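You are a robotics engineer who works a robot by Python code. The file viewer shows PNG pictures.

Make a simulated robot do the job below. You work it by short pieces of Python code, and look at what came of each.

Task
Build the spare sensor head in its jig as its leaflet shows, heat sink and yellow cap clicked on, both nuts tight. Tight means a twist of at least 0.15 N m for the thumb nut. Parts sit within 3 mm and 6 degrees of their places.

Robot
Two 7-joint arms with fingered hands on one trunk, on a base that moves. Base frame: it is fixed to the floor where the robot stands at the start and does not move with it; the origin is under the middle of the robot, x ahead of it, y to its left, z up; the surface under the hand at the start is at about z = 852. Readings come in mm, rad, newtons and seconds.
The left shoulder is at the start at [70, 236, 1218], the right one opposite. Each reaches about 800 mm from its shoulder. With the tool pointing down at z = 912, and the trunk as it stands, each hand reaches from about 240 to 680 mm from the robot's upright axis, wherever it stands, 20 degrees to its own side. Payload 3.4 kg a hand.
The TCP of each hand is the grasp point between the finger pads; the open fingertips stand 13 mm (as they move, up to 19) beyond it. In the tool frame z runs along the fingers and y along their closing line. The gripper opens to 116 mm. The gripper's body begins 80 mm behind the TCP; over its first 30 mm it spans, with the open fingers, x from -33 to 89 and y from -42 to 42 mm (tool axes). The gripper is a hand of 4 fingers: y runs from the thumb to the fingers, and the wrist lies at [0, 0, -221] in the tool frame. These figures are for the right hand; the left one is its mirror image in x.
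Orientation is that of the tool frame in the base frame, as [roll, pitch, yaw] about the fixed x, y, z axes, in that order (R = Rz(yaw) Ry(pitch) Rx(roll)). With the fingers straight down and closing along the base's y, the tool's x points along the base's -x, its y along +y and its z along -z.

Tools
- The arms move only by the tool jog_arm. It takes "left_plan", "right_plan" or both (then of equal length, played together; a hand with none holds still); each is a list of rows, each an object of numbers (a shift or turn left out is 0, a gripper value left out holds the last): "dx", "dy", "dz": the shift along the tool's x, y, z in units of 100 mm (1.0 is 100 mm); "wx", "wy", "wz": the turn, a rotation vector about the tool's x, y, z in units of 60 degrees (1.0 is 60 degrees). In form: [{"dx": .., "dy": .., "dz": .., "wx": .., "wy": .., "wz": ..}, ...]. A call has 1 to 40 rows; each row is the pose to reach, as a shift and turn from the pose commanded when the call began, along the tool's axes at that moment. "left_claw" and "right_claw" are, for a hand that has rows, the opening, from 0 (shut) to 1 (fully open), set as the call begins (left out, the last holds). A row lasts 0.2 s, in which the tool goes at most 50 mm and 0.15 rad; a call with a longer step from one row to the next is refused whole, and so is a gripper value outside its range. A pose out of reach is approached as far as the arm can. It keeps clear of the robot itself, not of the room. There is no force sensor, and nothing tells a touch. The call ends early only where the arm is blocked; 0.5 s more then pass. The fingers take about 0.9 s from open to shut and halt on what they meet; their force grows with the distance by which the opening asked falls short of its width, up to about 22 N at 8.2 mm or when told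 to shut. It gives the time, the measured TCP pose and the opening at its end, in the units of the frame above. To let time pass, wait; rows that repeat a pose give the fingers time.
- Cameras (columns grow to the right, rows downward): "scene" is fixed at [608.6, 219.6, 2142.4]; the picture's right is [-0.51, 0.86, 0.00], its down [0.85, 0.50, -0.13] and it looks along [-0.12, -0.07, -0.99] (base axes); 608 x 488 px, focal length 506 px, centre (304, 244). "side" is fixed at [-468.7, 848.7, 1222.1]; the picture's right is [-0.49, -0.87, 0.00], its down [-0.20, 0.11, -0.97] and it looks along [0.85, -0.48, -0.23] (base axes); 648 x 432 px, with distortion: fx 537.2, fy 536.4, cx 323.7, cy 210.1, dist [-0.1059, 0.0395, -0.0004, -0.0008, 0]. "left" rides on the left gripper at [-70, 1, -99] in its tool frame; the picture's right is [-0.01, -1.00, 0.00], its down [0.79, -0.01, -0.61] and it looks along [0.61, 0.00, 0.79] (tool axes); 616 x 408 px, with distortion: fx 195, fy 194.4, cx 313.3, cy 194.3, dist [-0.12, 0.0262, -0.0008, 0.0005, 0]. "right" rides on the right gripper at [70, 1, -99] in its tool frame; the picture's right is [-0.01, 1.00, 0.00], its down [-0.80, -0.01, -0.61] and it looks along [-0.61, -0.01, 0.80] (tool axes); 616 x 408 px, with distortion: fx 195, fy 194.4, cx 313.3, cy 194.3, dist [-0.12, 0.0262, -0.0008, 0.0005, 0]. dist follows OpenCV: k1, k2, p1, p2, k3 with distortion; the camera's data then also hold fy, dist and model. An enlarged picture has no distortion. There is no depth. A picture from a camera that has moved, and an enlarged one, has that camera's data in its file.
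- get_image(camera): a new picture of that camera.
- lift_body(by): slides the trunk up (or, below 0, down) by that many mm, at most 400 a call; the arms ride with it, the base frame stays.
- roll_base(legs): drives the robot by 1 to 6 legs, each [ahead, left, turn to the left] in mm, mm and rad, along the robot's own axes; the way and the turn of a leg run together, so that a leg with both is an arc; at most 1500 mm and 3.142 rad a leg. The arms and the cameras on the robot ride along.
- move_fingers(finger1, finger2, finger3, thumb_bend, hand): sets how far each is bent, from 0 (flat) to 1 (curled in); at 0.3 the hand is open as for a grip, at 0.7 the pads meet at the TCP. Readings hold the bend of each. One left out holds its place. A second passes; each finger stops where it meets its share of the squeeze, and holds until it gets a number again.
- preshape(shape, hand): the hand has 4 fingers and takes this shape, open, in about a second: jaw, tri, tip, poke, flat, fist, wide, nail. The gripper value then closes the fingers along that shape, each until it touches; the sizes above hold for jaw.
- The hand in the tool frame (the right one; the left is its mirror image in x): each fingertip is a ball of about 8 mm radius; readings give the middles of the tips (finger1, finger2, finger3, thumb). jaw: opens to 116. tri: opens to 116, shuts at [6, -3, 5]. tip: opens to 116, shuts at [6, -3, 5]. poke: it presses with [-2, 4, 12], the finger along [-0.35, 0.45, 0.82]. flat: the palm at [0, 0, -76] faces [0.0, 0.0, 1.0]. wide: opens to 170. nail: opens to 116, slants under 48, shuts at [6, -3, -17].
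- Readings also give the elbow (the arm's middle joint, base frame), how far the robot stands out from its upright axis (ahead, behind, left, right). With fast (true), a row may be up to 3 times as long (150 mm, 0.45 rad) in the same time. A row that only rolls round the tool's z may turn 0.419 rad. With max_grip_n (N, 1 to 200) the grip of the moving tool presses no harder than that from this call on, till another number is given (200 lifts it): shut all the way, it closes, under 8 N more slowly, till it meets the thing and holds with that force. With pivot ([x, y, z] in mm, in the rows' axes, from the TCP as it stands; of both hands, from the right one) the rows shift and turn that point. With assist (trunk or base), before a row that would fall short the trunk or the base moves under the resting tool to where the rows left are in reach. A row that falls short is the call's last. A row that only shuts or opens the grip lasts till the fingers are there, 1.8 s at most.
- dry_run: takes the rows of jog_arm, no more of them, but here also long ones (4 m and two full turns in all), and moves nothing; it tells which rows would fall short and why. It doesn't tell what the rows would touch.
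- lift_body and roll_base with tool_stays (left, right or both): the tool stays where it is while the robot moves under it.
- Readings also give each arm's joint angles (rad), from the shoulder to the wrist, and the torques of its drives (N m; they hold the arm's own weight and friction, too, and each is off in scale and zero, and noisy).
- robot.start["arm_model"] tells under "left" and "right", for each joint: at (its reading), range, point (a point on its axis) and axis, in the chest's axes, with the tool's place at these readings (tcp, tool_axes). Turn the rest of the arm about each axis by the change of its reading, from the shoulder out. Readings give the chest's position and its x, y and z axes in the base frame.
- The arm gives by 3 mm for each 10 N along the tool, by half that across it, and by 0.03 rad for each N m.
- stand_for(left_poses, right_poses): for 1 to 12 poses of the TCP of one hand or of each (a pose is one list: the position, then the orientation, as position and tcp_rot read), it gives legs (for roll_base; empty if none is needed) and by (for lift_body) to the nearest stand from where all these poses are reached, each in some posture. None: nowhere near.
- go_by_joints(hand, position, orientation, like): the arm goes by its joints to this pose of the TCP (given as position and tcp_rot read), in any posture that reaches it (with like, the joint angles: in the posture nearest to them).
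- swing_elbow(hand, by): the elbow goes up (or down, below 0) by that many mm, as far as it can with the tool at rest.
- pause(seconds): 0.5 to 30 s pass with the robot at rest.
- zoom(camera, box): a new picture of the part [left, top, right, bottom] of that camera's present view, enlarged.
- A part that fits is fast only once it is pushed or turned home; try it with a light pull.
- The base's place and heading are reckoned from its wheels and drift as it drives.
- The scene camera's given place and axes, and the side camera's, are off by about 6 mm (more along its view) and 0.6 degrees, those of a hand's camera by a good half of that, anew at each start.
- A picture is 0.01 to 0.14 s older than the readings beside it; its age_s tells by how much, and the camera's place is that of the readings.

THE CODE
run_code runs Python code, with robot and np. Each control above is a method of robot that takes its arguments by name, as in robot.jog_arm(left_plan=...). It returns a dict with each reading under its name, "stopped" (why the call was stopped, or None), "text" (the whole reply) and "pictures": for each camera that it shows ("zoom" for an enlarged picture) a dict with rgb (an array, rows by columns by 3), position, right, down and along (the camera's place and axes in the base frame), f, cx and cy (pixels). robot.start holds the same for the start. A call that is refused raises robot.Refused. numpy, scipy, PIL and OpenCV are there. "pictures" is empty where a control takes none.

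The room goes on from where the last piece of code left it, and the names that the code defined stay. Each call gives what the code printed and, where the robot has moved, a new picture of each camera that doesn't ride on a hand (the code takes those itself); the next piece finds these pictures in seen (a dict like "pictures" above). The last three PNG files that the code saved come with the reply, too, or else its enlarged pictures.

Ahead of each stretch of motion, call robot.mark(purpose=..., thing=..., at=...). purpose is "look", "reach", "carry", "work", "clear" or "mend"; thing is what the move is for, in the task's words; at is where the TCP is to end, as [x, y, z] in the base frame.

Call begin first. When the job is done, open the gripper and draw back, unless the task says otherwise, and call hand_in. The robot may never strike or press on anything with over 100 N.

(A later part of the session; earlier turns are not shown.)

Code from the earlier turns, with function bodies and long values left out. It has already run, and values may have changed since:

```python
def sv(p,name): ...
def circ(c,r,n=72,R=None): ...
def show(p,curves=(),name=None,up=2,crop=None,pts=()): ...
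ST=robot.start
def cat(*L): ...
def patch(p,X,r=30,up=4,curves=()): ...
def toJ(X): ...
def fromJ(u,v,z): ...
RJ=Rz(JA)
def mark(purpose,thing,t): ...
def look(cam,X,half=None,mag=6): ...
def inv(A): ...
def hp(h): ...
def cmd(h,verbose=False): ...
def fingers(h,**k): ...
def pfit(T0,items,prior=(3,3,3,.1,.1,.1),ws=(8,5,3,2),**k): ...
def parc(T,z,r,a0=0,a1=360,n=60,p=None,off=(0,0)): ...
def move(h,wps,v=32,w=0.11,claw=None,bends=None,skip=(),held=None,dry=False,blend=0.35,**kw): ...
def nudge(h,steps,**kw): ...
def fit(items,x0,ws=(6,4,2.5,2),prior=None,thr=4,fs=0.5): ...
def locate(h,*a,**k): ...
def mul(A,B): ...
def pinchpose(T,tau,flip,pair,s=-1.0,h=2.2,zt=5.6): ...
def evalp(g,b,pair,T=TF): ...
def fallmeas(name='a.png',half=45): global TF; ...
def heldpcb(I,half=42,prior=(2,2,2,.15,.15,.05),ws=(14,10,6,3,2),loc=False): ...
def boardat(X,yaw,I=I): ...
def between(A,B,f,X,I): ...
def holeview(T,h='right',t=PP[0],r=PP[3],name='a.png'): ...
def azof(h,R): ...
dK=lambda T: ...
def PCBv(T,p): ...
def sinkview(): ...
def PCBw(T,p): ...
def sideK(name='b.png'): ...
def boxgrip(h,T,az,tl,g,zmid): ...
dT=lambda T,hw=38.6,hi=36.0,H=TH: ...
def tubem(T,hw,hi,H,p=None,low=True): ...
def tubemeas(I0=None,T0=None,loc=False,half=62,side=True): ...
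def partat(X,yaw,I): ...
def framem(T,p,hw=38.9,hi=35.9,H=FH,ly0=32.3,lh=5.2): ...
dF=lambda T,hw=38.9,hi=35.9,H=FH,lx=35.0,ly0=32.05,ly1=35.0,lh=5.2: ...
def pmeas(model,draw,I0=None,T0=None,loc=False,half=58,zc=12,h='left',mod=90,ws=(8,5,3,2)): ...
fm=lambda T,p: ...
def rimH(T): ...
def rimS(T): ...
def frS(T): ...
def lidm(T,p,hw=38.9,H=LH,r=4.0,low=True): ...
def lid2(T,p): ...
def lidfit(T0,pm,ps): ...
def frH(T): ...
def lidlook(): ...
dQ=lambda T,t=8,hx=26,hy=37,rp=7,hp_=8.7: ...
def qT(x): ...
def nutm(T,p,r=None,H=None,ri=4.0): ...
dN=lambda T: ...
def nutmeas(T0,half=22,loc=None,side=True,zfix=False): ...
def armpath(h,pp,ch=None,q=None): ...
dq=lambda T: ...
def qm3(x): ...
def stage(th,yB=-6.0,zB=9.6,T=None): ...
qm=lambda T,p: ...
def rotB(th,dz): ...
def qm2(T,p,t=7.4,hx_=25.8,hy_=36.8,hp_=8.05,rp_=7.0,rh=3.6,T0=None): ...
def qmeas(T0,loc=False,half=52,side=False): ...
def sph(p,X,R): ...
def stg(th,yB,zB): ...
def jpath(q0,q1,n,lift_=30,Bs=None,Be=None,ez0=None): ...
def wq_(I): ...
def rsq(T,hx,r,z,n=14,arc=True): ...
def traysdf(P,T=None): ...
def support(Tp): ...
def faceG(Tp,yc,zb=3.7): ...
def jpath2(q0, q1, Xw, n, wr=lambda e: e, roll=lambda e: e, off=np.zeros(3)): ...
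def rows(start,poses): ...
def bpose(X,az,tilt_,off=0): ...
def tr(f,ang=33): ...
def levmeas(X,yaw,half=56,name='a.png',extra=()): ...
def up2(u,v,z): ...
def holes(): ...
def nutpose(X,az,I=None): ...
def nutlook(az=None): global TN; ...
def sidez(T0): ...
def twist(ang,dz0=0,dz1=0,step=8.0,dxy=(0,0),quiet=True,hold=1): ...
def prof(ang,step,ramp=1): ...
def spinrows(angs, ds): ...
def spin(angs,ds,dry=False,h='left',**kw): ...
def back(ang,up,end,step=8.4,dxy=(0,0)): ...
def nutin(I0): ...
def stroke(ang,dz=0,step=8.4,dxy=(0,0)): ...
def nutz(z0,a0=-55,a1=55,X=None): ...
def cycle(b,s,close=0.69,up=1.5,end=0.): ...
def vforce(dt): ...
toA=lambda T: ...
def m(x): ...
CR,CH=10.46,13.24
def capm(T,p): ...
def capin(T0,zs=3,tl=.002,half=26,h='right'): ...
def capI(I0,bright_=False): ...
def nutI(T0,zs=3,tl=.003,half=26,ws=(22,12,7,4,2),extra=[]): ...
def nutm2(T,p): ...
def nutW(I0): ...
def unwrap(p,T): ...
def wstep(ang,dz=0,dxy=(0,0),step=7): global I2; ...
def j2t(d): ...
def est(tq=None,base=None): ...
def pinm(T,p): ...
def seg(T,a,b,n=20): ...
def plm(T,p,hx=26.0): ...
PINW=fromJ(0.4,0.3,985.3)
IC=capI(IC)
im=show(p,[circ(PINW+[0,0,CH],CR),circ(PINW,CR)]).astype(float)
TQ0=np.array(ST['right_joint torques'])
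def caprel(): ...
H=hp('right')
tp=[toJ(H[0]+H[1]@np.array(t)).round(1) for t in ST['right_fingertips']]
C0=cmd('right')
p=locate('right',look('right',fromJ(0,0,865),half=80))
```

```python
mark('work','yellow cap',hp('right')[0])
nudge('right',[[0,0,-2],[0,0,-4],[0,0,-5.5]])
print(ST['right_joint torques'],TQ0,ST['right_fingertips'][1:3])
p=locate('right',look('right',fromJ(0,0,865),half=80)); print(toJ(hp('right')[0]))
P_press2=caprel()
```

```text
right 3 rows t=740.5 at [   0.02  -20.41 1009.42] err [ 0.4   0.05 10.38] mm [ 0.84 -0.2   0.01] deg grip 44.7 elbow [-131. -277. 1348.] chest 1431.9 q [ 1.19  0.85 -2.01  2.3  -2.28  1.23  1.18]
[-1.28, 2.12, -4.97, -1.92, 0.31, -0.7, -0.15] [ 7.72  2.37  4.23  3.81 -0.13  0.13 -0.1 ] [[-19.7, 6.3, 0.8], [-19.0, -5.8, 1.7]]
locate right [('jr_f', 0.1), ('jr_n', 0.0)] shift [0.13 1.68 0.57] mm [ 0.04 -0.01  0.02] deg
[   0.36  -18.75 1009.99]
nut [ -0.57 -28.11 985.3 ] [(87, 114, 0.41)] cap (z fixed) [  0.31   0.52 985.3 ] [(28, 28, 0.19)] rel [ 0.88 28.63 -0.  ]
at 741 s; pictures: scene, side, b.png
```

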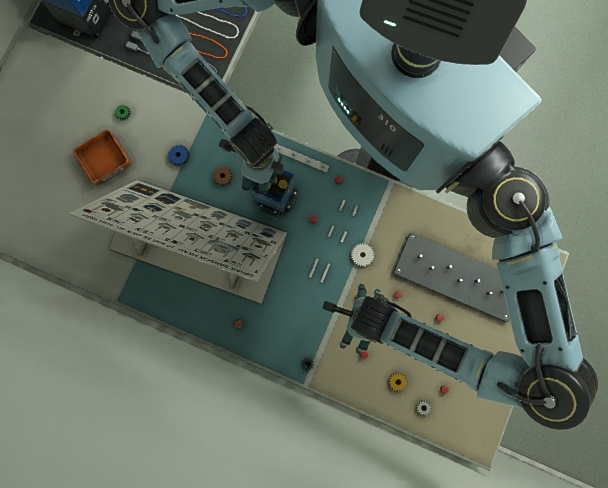

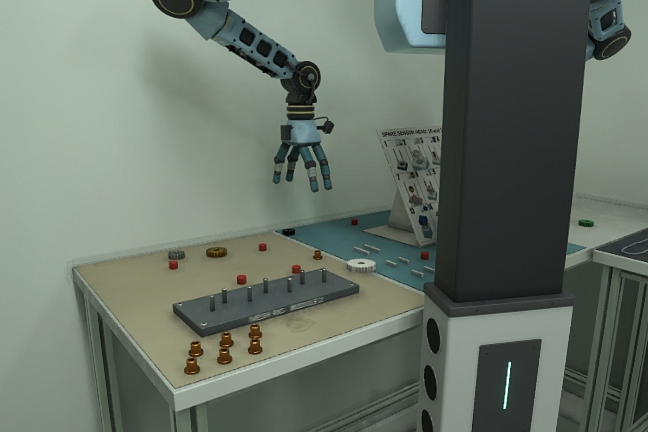

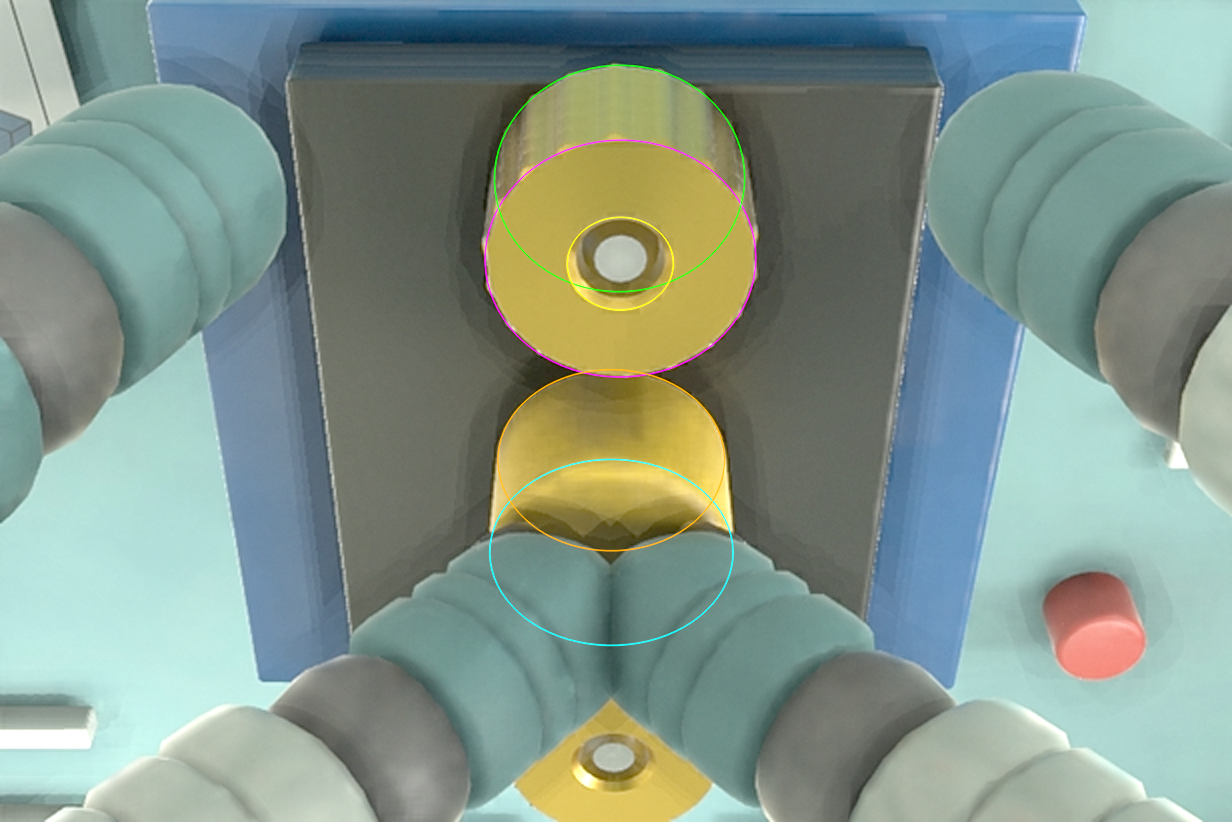

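```python
C=cmd('right'); print(toJ(C[0]))
dz=1016.5-C[0][2]
mark('work','yellow cap',fromJ(0.3,-18.2,1004.5))
nudge('right',[[0.3,.3,dz*.4],[0.6,.6,dz*.8],[0.6,.6,dz]])
fingers('right',finger2=0.60,finger3=0.60)
p=locate('right',look('right',fromJ(0,0,865),half=80)); print(toJ(hp('right')[0]),toJ(cmd('right')[0]))
d=np.array([0.5,-18.2,1003.2])-toJ(hp('right')[0]); d[2]=1003.2-cmd('right')[0][2]; print(d)
nudge('right',[d*[1,1,.5],d])
p=locate('right',look('right',fromJ(0,0,865),half=80)); print(toJ(hp('right')[0]),toJ(cmd('right')[0]))
fingers('right',finger2=0.668,finger3=0.668)
P0=caprel(); IC=capI(mul(inv(hp('right')),(PINW,np.eye(3)))); print(ST['right_joint torques'])
```

```text
[  -0.24  -20.39 1002.88]
right 3 rows t=741.6 at [  -0.22  -20.78 1010.62] err [-0.46 -1.05 -5.88] mm [-0.37  0.25  0.07] deg grip 44.7 elbow [-131. -271. 1343.] chest 1430.9 q [ 1.19  0.84 -2.    2.31 -2.28  1.26  1.19]
t 742.7 bend [0.55, 0.59, 0.6, 0.55] tips [[18.2, 29.7, 5.0], [-18.7, 24.2, 5.2], [-19.1, -22.5, 5.0], [17.7, -31.0, 5.2]] w 44.7
locate right [('jr_f', 0.1), ('jr_n', 0.1)] shift [-0.28  1.23  0.72] mm [0.03 0.01 0.01] deg
[   0.07  -17.56 1010.08] [   0.16  -20.14 1014.35]
[  0.43  -0.64 -11.15]
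right 2 rows t=743.6 at [  0.68 -20.81 997.97] err [ 0.09 -0.02 -5.23] mm [-0.38  0.07 -0.04] deg grip 44.7 elbow [-125. -270. 1340.] chest 1431.2 q [ 1.16  0.82 -2.01  2.27 -2.3   1.24  1.19]
locate right [('jr_f', 0.1), ('jr_n', 0.1)] shift [0.21 1.83 1.08] mm [ 0.04 -0.01  0.04] deg
[  1.12 -19.02 999.05] [   0.62  -20.79 1001.3 ]
t 745.0 bend [0.55, 0.65, 0.65, 0.55] tips [[18.2, 29.7, 5.0], [-18.5, 15.1, 5.3], [-18.4, -14.4, 5.2], [17.7, -31.0, 5.2]] w 44.7
nut [ -0.96 -30.68 985.3 ] [(75, 114, 0.54)] cap (z fixed) [  0.05  -2.24 985.3 ] [(28, 28, 0.12)] rel [ 1.01 28.44  0.  ]
t 745.0 [(18, 40, 0.49)] tilt [ 7.44 -4.48] cap in tool [-16.75   0.3    9.88] mid [-16.01  -0.92   0.59]
[7.5, 1.67, 3.82, 3.28, -0.24, 0.05, -0.07]
at 747 s; pictures: scene, side, b.png, a.png
```

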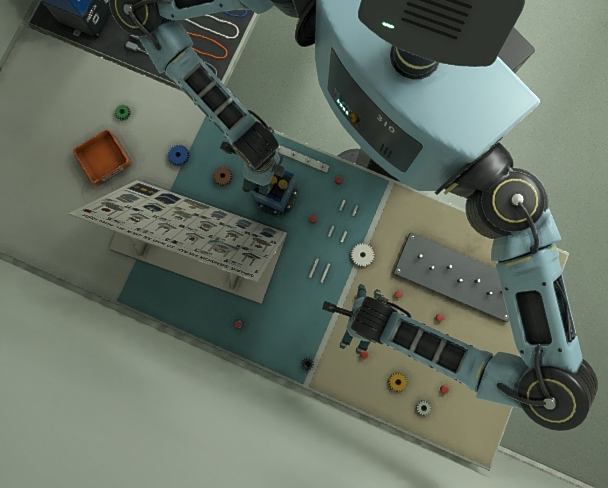

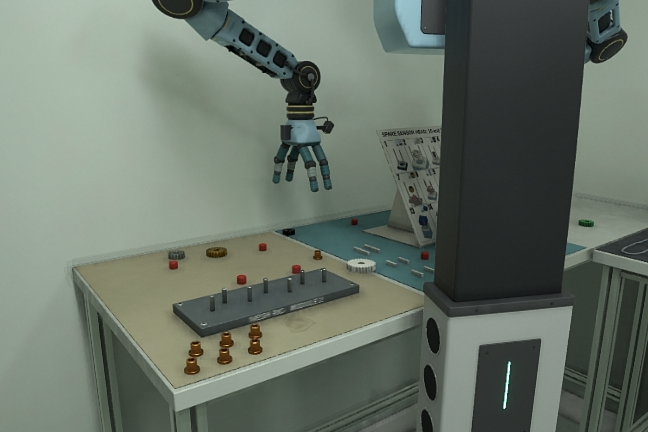

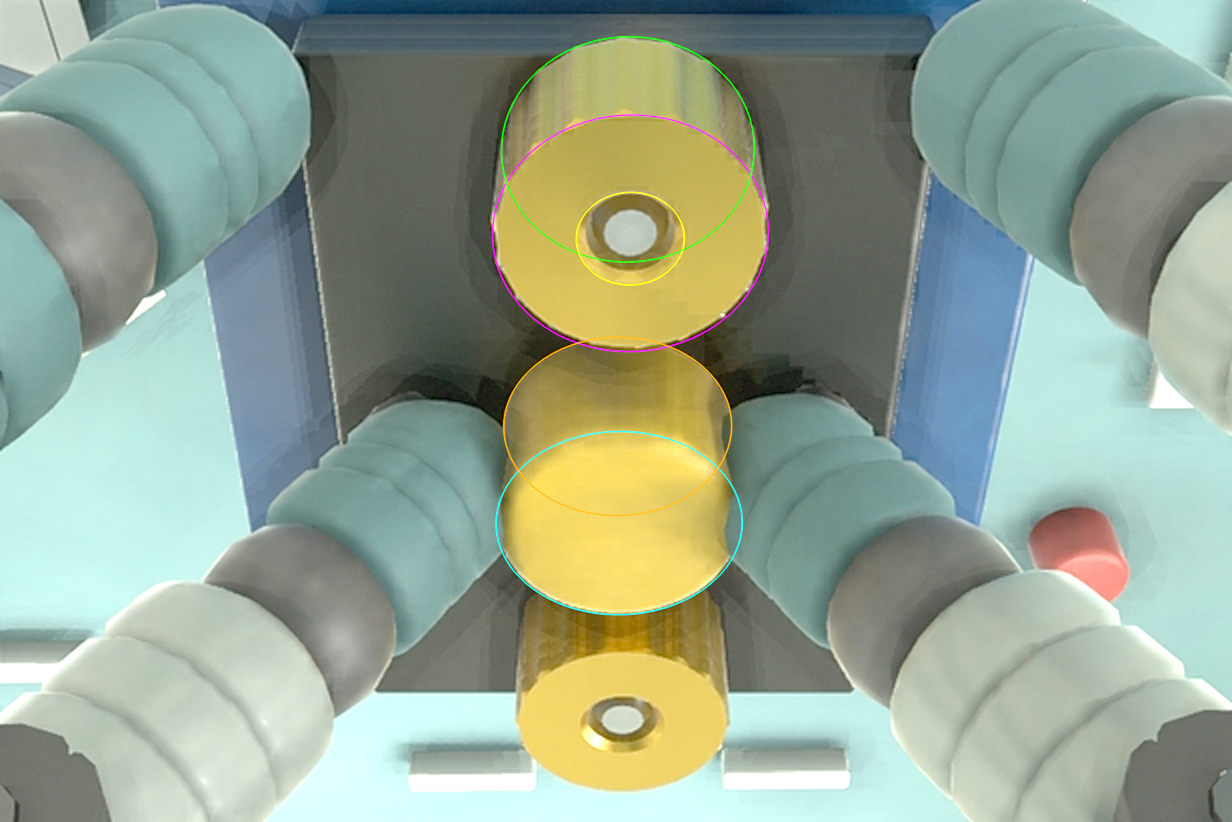

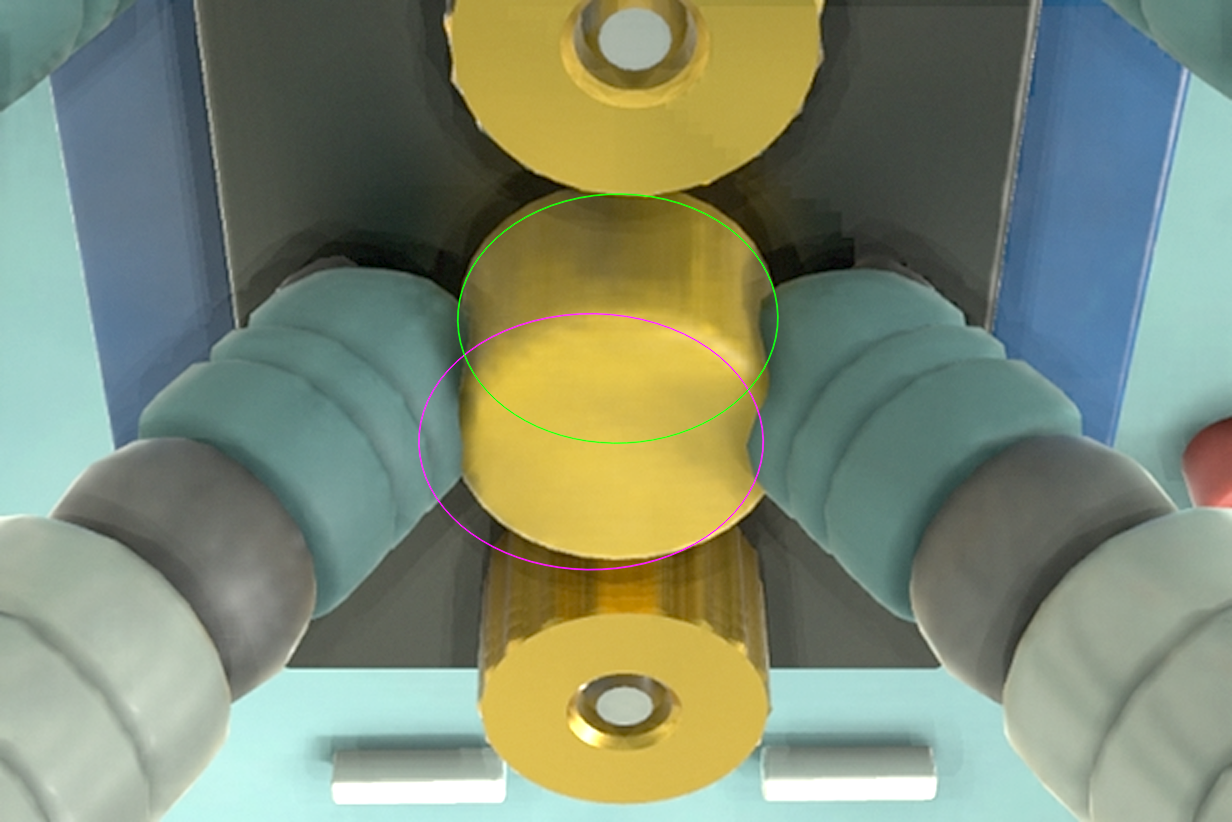

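```python
p=locate('right',look('right',fromJ(0,0,865),half=80)); print(toJ(hp('right')[0]),toJ(cmd('right')[0]),ST['right_position'])
P0=caprel()
mark('work','yellow cap',hp('right')[0]+[0,0,4])
nudge('right',[[0,0,2],[0,0,4],[0,0,5.5]])
p=locate('right',look('right',fromJ(0,0,865),half=80)); print(toJ(hp('right')[0]),toJ(cmd('right')[0]),ST['right_position'])
P1=caprel(); print(ST['right_joint torques'],ST['right_fingertips'][1:3],ST['right_bend'])
sv(np.concatenate([np.clip((patch(q,PINW+[0,0,6],r=110,up=3,curves=[]).astype(float)/255)**.6*290,0,255).astype(np.uint8) for q in (P0,P1)],1),'a.png')
```

```text
locate right [('jr_f', 0.2), ('jr_n', 0.1)] shift [0.03 1.85 0.99] mm [ 0.04 -0.01  0.05] deg
[  0.63 -18.4  999.32] [   0.62  -20.79 1001.3 ] [383.0, -28.6, 999.3]
nut [ -0.63 -28.31 985.3 ] [(94, 114, 0.4)] cap (z fixed) [  0.38   0.27 985.3 ] [(28, 28, 0.21)] rel [ 1.01 28.58  0.  ]
right 3 rows t=747.8 at [  -0.43  -21.06 1002.36] err [-1.01 -0.4  -4.44] mm [-0.29  0.04 -0.01] deg grip 44.7 elbow [-129. -270. 1341.] chest 1431.2 q [ 1.17  0.83 -2.01  2.28 -2.29  1.25  1.19]
locate right [] shift [0. 0. 0.] mm [0. 0. 0.] deg
[  -0.43  -21.06 1002.36] [   0.25  -20.89 1005.2 ] [383.0, -30.0, 1003.4]
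nut [  0.11 -29.21 985.3 ] [(37, 114, 0.49)] cap (z fixed) [ -0.74  -3.28 985.3 ] [(27, 28, 0.07)] rel [-0.86 25.94 -0.  ]
[8.17, 1.72, 3.84, 3.46, -0.23, 0.09, -0.04] [[-18.7, 13.7, 5.4], [-19.1, -14.4, 5.9]] [0.55, 0.66, 0.66, 0.55]
at 748 s; pictures: scene, side, b.png, a.png
```

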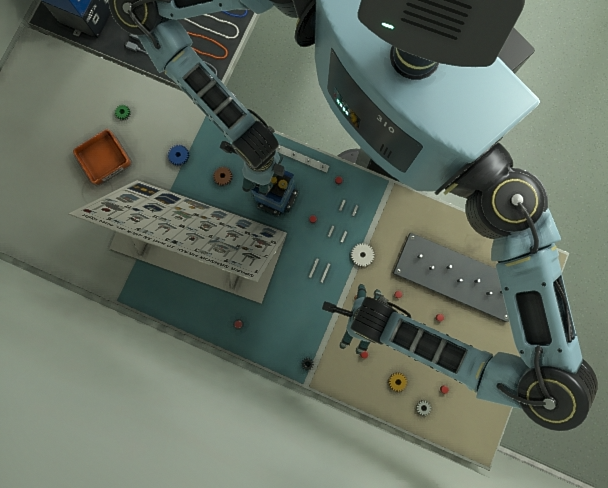

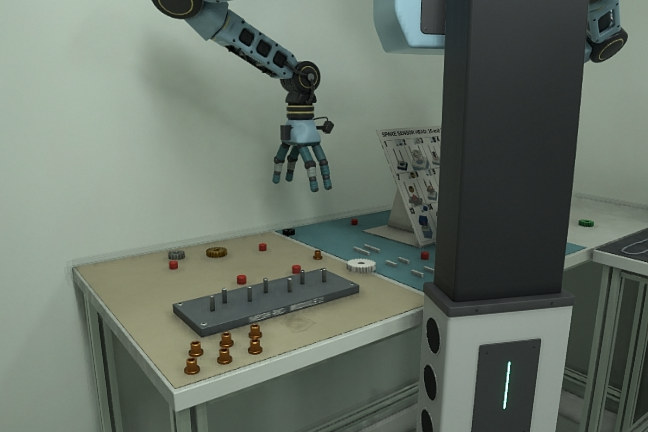

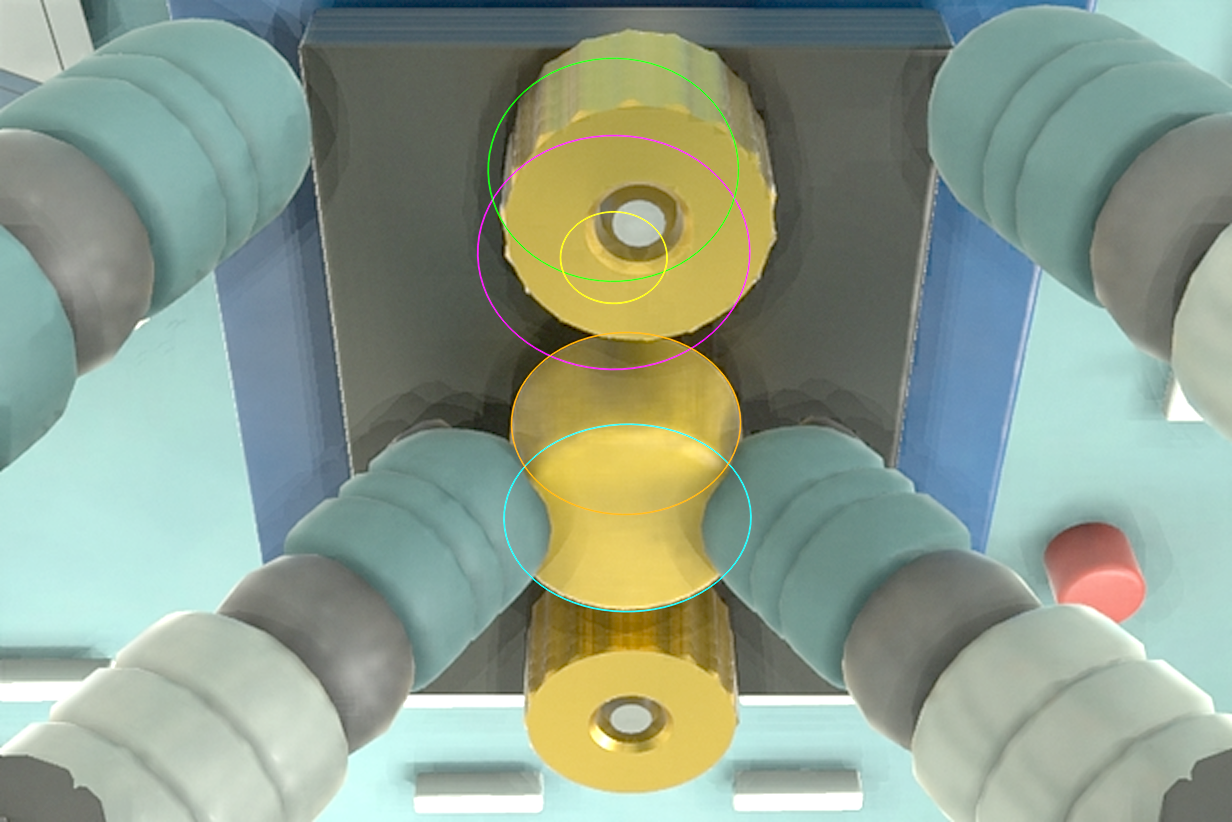

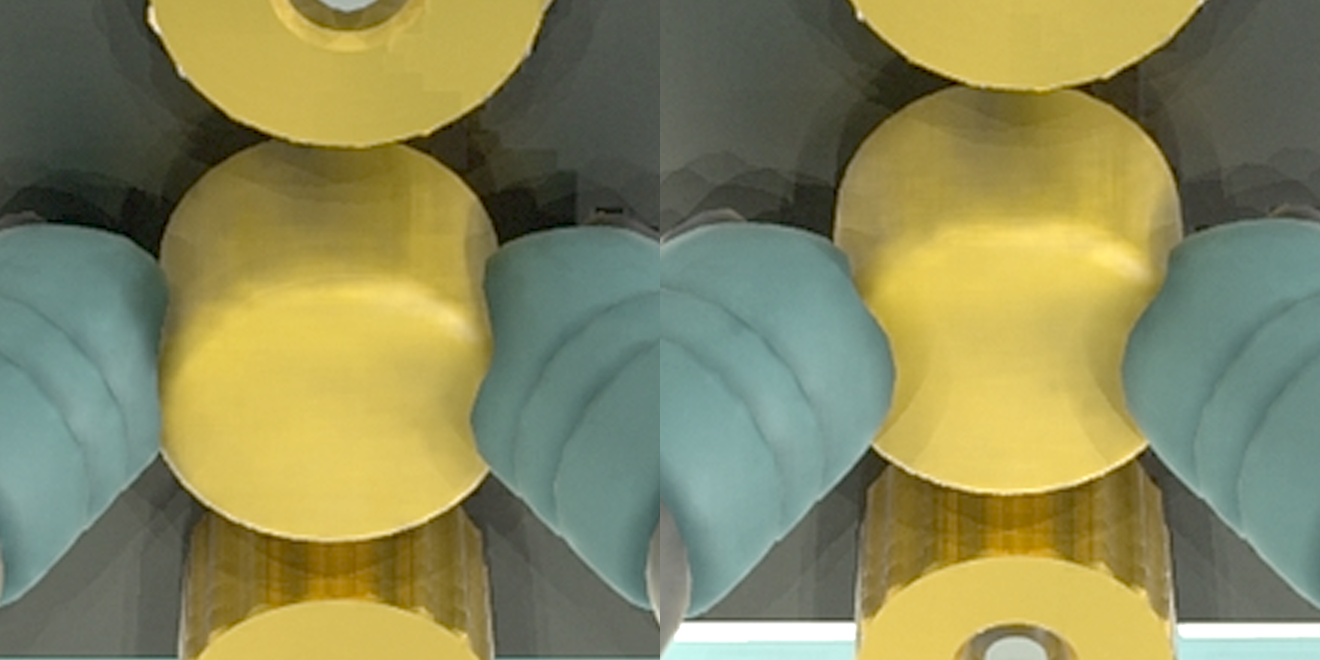

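```python
def caprel(name='b.png'):
    p=look('right',fromJ(0,-10,992),half=34)
    best=None
    for du in (0,-2,2):
        for dv in (0,-3,2):
            Tn=pfit((fromJ(-.6+du,-28.3+dv,985.3),np.eye(3)),[(p,lambda T:nutm(T,p))],prior=(3,3,.01,.001,.001,.01),ws=(12,6,3,2),thr=2)
            if best is None or fit.info[0][0]>best[1][0][0]: best=(Tn,fit.info)
    Tn,i1=best
    def m(T): return cat(parc(T,0.1,CR,-75,-22,14,p),parc(T,0.1,CR,22,75,14,p))
    Tc=pfit((Tn[0]+RJ@[.9,28.6,0],np.eye(3)),[(p,m)],prior=(3,3,.01,.001,.001,.01),ws=(16,10,6,3,2),thr=2)
    print('nut',toJ(Tn[0]),i1,'cap (z fixed)',toJ(Tc[0]),fit.info,'rel',(toJ(Tc[0])-toJ(Tn[0])).round(2),'TCP rel nut',(toJ(hp('right')[0])-toJ(Tn[0])).round(2))
    im=show(p,dN(Tn)+[circ(Tc[0]+[0,0,CH],CR),circ(Tc[0],CR)]).astype(float); sv(np.clip((im/255)**0.6*290,0,255).astype(np.uint8),name); return p
caprel();
p=locate('right',look('right',fromJ(0,0,865),half=80))
```

```text
nut [ -1.81 -31.55 985.3 ] [(70, 114, 0.52)] cap (z fixed) [ -0.74  -3.28 985.3 ] [(27, 28, 0.07)] rel [ 1.06 28.27 -0.  ] TCP rel nut [ 1.38 10.49 17.06]
locate right [] shift [0. 0. 0.] mm [0. 0. 0.] deg
at 748 s; pictures: b.png
```

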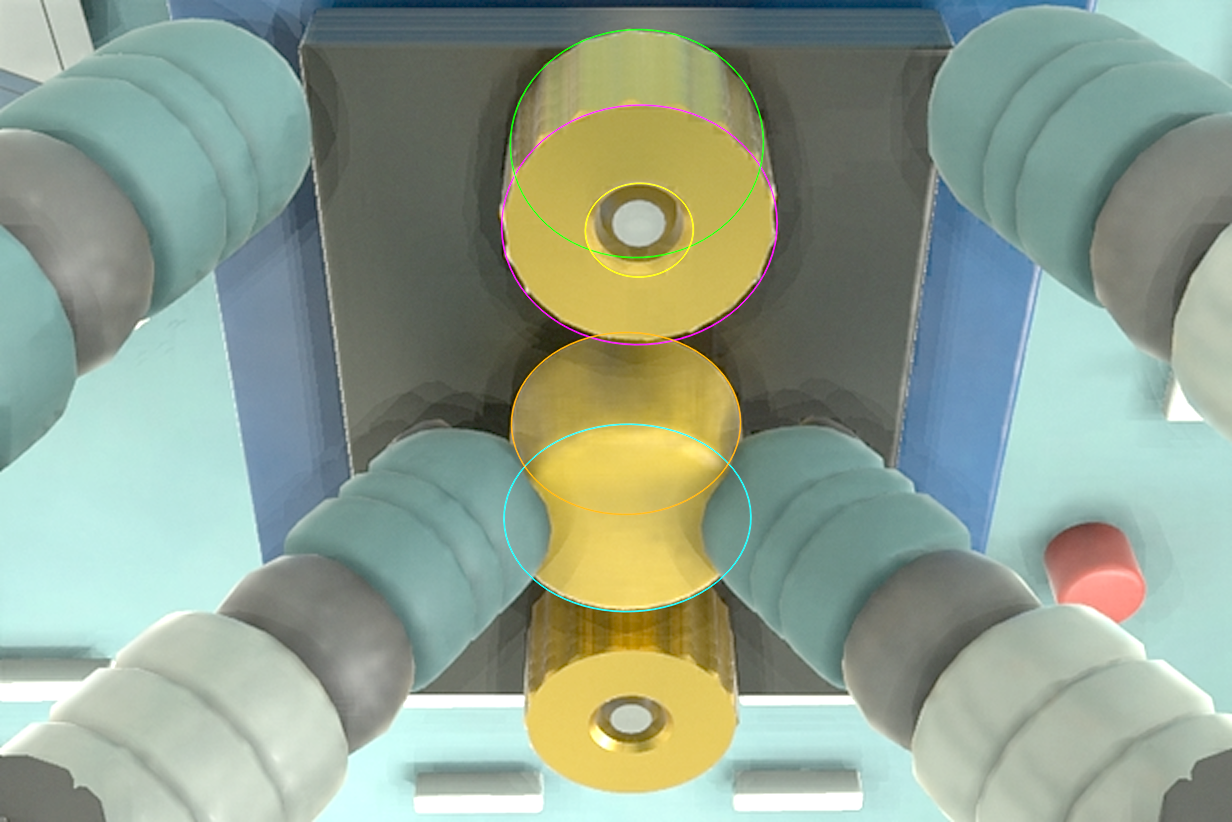

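```python
mark('work','yellow cap',fromJ(0.3,-18.2,1001.8))
fingers('right',finger2=0.61,finger3=0.61)
nudge('right',[[0,0,-2.5],[0,0,-4.6]])
fingers('right',finger2=0.71,finger3=0.71)
p=locate('right',look('right',fromJ(0,0,865),half=80)); print(toJ(hp('right')[0]),ST['right_position'],ST['right_joint torques'])
P0=caprel()
```

```text
t 748.8 bend [0.55, 0.61, 0.61, 0.55] tips [[18.2, 29.7, 5.0], [-18.5, 21.4, 4.6], [-18.9, -21.4, 4.8], [17.7, -31.0, 5.2]] w 44.7
right 2 rows t=749.7 at [  0.8  -20.67 998.2 ] err [ 0.53  0.29 -2.4 ] mm [-0.19  0.01 -0.11] deg grip 44.7 elbow [-127. -269. 1338.] chest 1431.2 q [ 1.16  0.82 -2.01  2.27 -2.3   1.24  1.19]
t 750.7 bend [0.55, 0.65, 0.65, 0.55] tips [[18.2, 29.7, 5.0], [-18.5, 13.8, 6.0], [-19.1, -14.1, 6.3], [17.7, -31.0, 5.2]] w 44.7
locate right [('jr_f', 0.1), ('jr_n', 0.1)] shift [0.21 2.29 0.97] mm [ 0.04 -0.01  0.04] deg
[   0.85  -18.45 1000.49] [383.4, -29.0, 1000.4] [7.35, 2.16, 3.42, 2.87, -0.23, -0.02, -0.11]
nut [ -0.59 -28.13 985.3 ] [(96, 114, 0.38)] cap (z fixed) [  0.44   0.41 985.3 ] [(28, 28, 0.23)] rel [ 1.03 28.53  0.  ] TCP rel nut [ 1.44  9.67 15.19]
at 751 s; pictures: scene, side, b.png
```

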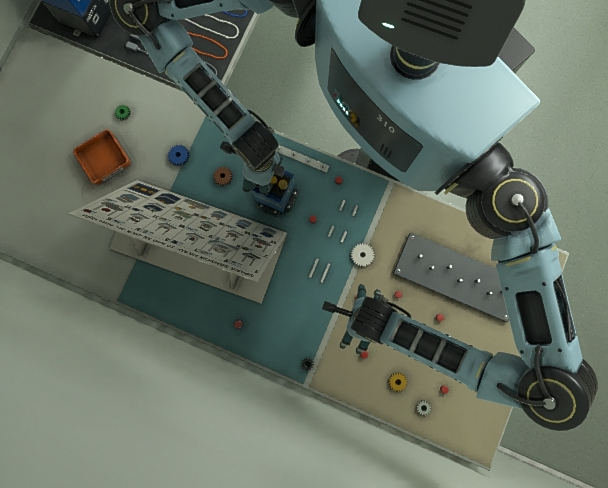

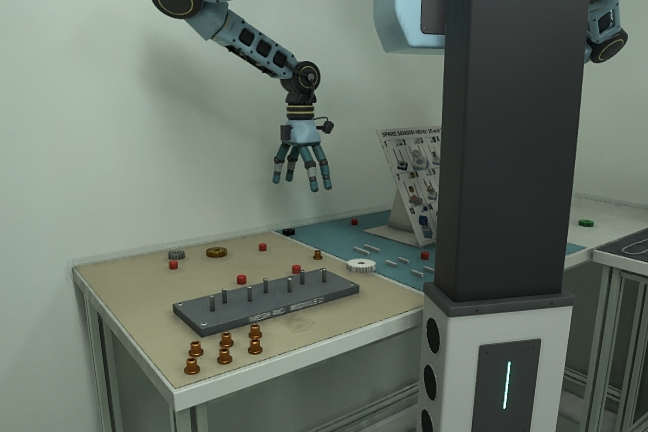

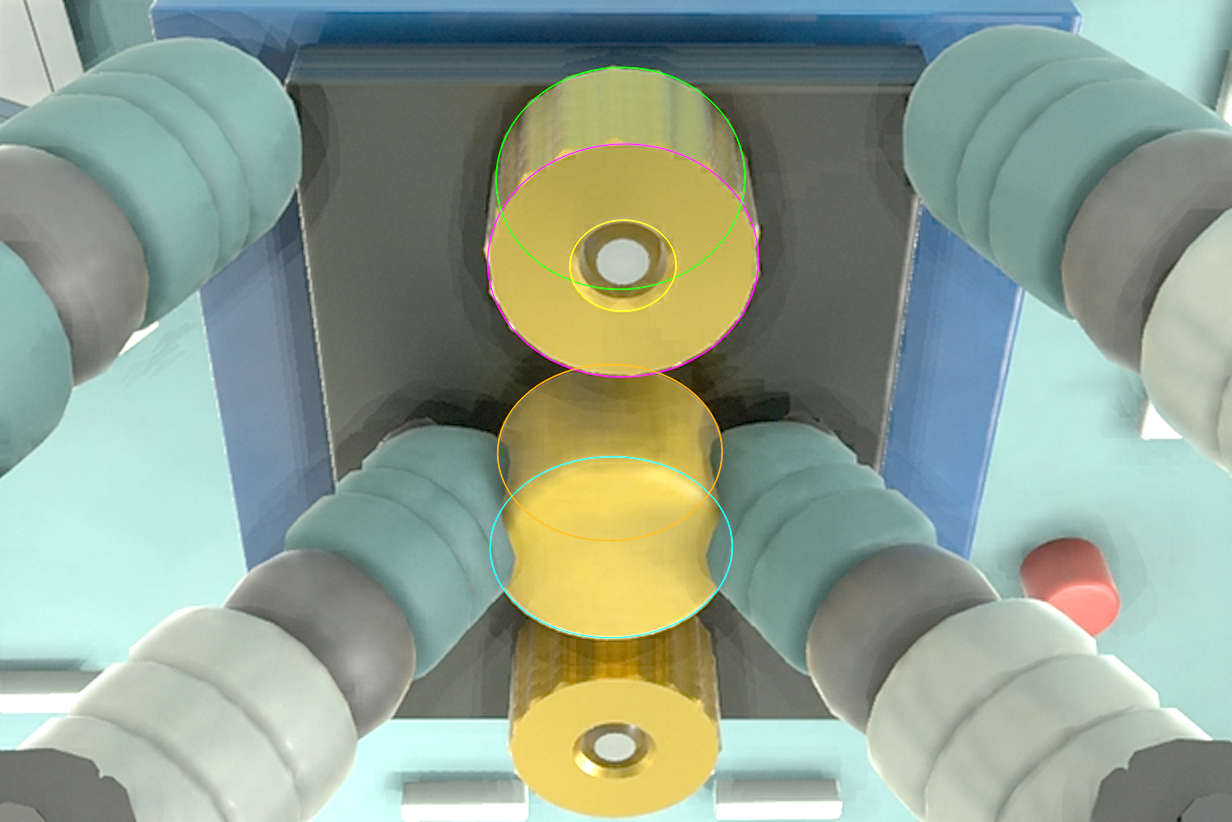

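```python
mark('work','yellow cap',hp('right')[0]+[0,0,3])
nudge('right',[[0,0,2],[0,0,4.2]])
p=locate('right',look('right',fromJ(0,0,865),half=80)); print(toJ(hp('right')[0]),ST['right_position'],ST['right_joint torques'],ST['right_fingertips'][1:3])
P1=caprel()
sv(np.concatenate([np.clip((patch(q,PINW+[0,0,6],r=110,up=3,curves=[]).astype(float)/255)**.6*290,0,255).astype(np.uint8) for q in (P0,P1)],1),'a.png')
```

```text
right 2 rows t=752.4 at [   0.54  -20.51 1003.18] err [ 0.06  0.31 -0.75] mm [-0.02 -0.01  0.05] deg grip 44.7 elbow [-128. -272. 1344.] chest 1431.1 q [ 1.17  0.83 -2.    2.28 -2.29  1.25  1.19]
locate right [('jr_f', 0.1), ('jr_n', 0.1)] shift [0.01 2.76 1.  ] mm [ 0.05 -0.01  0.03] deg
[   0.89  -17.78 1004.18] [383.5, -28.9, 1004.4] [6.11, 2.24, 2.4, 2.56, -0.23, 0.06, -0.07] [[-19.0, 14.2, 7.5], [-19.4, -13.0, 7.1]]
nut [ -0.55 -27.81 985.3 ] [(99, 114, 0.43)] cap (z fixed) [  0.51   0.72 985.3 ] [(27, 28, 0.2)] rel [ 1.07 28.53  0.  ] TCP rel nut [ 1.44 10.03 18.88]
at 753 s; pictures: scene, side, b.png, a.png
```

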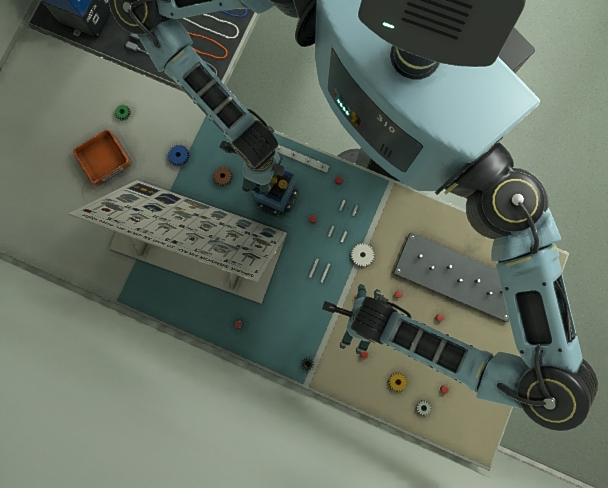

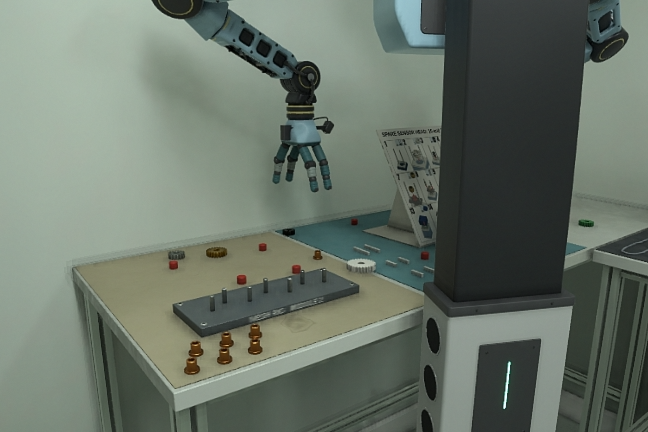

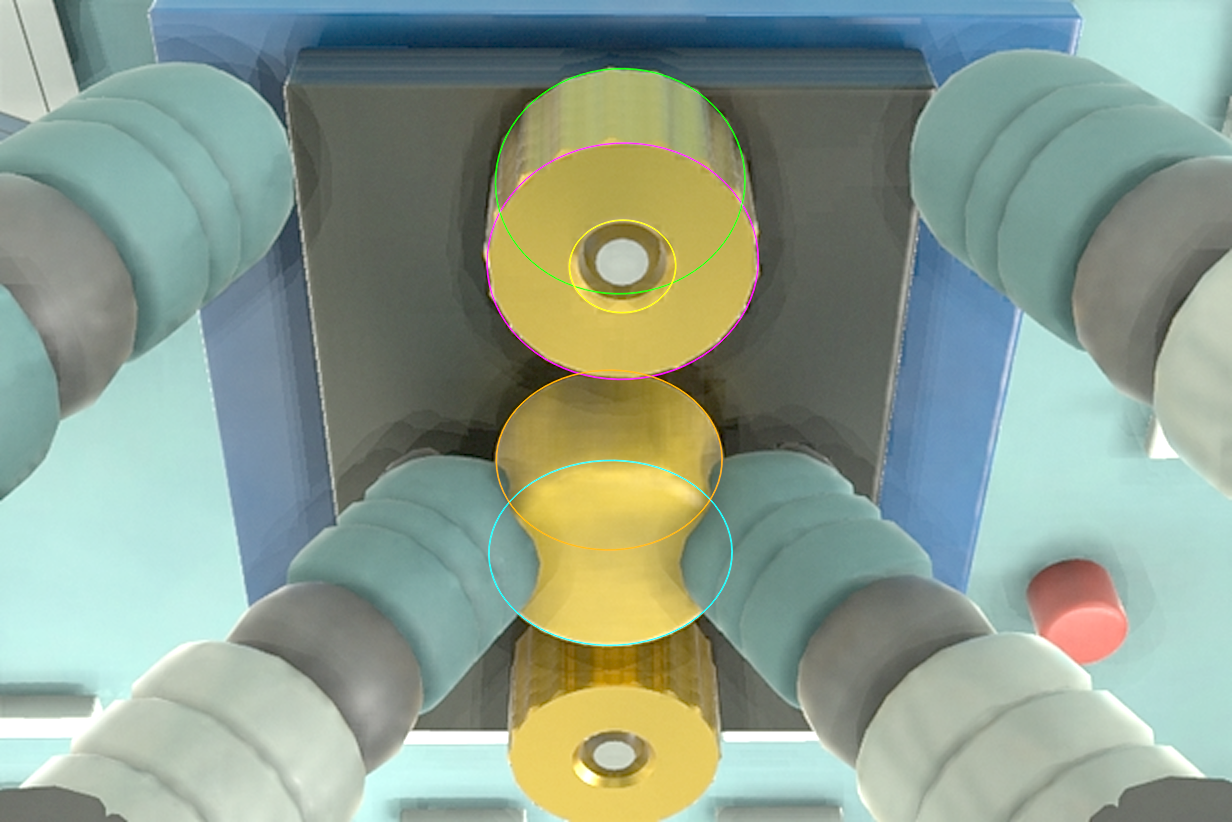

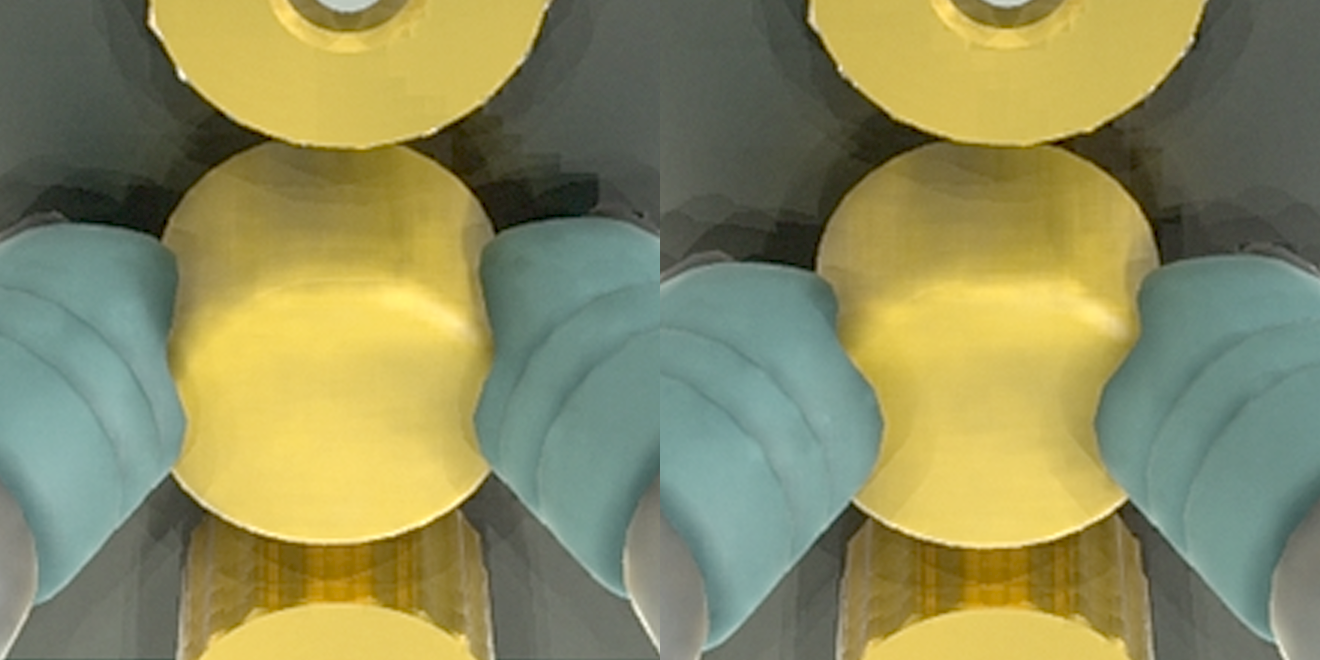

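```python
H=hp('right'); R_=H[1]
wout=[(fromJ(0.5,-19,1040),R_),(fromJ(-10,-70,1075),R_),(fromJ(-25,-165,1075),R_)]
pp=move('right',wout,v=32,dry=True)
```

```text
11 every row is in reach [ 1.42  1.45 -1.96  2.39 -2.    1.22  0.57] 0.0 elbow [-277. -294. 1411.]
at 753 s; pictures: scene, side
```

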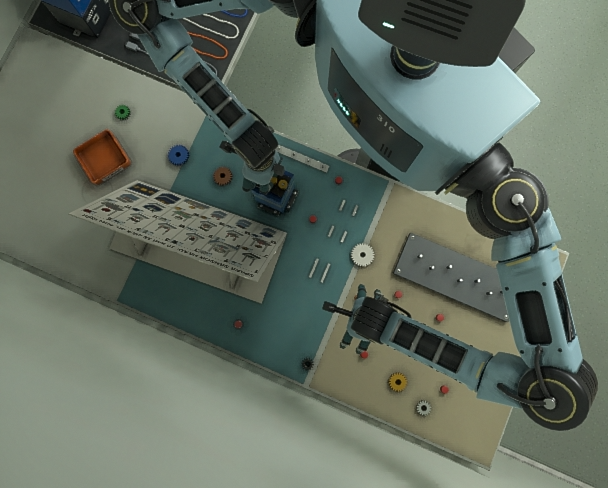

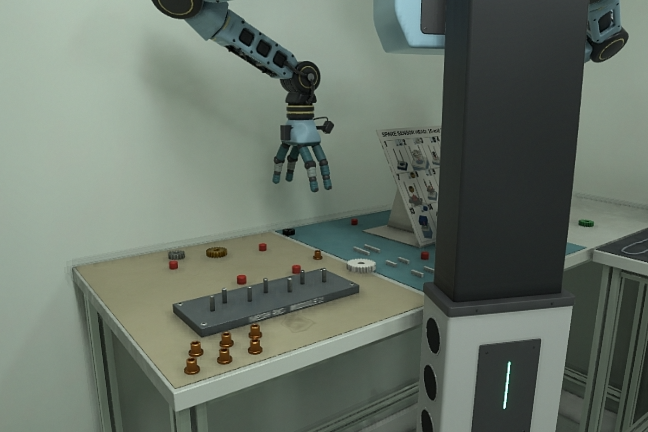

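```python
wout=[(fromJ(0.5,-19,1040),R_),(fromJ(-5,-75,1060),R_),(fromJ(-10,-190,1055),R_)]
pp=move('right',wout,v=32,dry=True)
mark('clear','yellow cap',wout[-1][0])
fingers('right',finger2=0.55,finger3=0.55)
move('right',wout,v=32,claw=1)
print(ST['right_shape'],ST['right_fingertips'],ST['left_grip_width'])
p=look('right',fromJ(0,0,930),half=95); sv(np.clip((p['rgb']/255)**.7*280,0,255).astype(np.uint8),'a.png')
p2=look('right',fromJ(0,0,990),half=45); sv(np.clip((p2['rgb']/255)**.7*280,0,255).astype(np.uint8),'b.png')
p3=look('scene',fromJ(0,0,960),half=110); sv(np.clip((p3['rgb']/255)**.6*290,0,255).astype(np.uint8),'c.png')
```

```text
11 every row is in reach [ 1.4   1.4  -1.97  2.25 -1.98  1.16  0.49] 0.0 elbow [-264. -296. 1408.]
t 755.3 bend [0.55, 0.55, 0.55, 0.55] tips [[18.2, 29.7, 5.0], [-18.5, 29.4, 5.5], [-19.2, -29.8, 4.7], [17.7, -31.0, 5.2]] w 44.7
right 11 rows t=757.7 at [ -10.64 -190.26 1055.3 ] err [-0.14 -0.37 -0.32] mm [-0.01 -0.08 -0.  ] deg grip 114.9 elbow [-270. -294. 1409.] chest 1434.9 q [ 1.35  1.4  -1.93  2.25 -1.99  1.16  0.49]
nail [[18.4, 65.9, 4.0], [-19.5, 66.3, 5.4], [-19.3, -66.5, 5.3], [18.6, -66.9, 3.5]] 115.9
at 758 s; pictures: scene, side, a.png, b.png, c.png
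```

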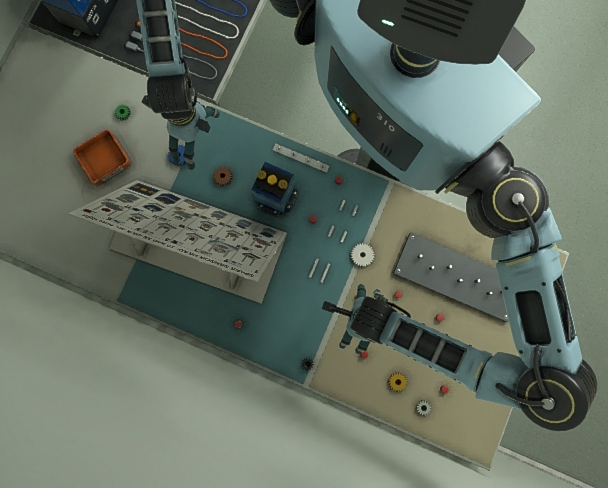

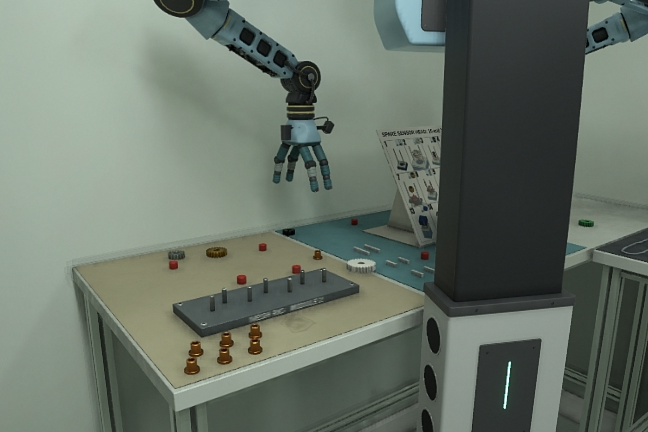

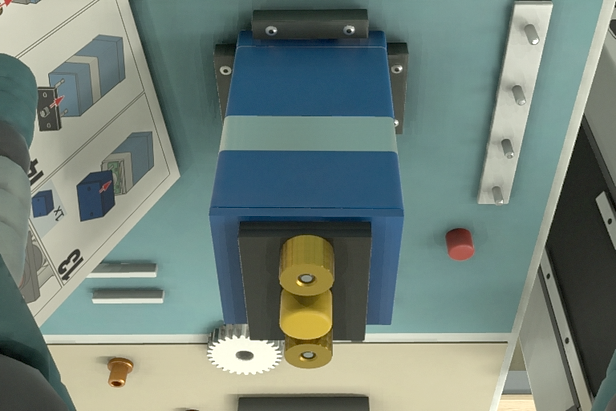

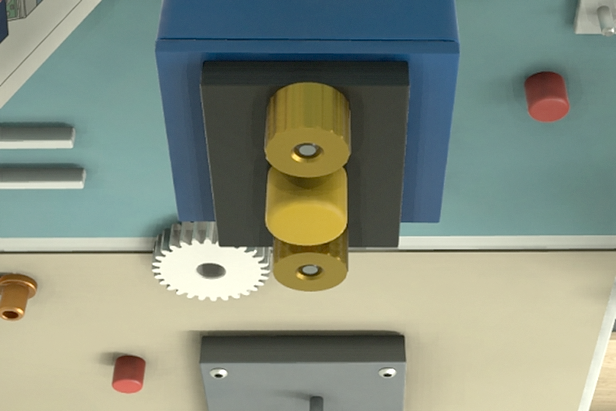

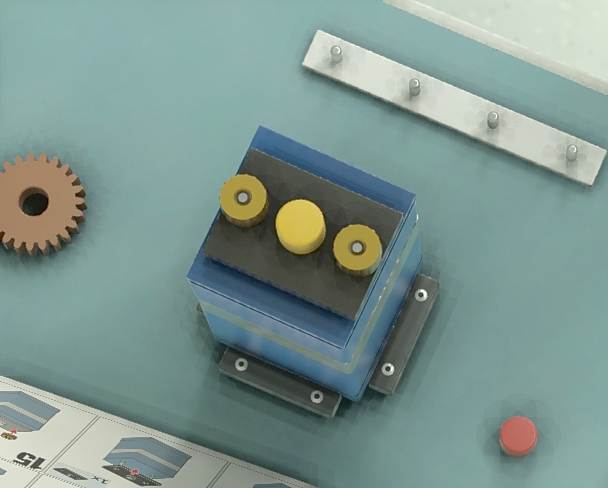

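```python
a=robot.start['pictures']['scene']['rgb']; b=robot.get_image(camera='scene')['pictures']['scene']['rgb']
import cv2
im=np.concatenate([a,b],1); sv(cv2.resize(np.clip((im/255)**.7*285,0,255).astype(np.uint8),None,fx=1.5,fy=1.5,interpolation=cv2.INTER_CUBIC),'a.png')
z=robot.zoom(camera='scene',box=[180,200,295,290])['pictures']['zoom']['rgb']; sv(cv2.resize(np.clip((z[::-1,::-1]/255)**.8*280,0,255).astype(np.uint8),None,fx=1.6,fy=1.6,interpolation=cv2.INTER_CUBIC),'b.png')
r=robot.get_image(camera='right')['pictures']['right']['rgb']; sv(cv2.resize(r,None,fx=2,fy=2,interpolation=cv2.INTER_CUBIC),'c.png')
```

```text
at 758 s; pictures: a.png, b.png, c.png
```

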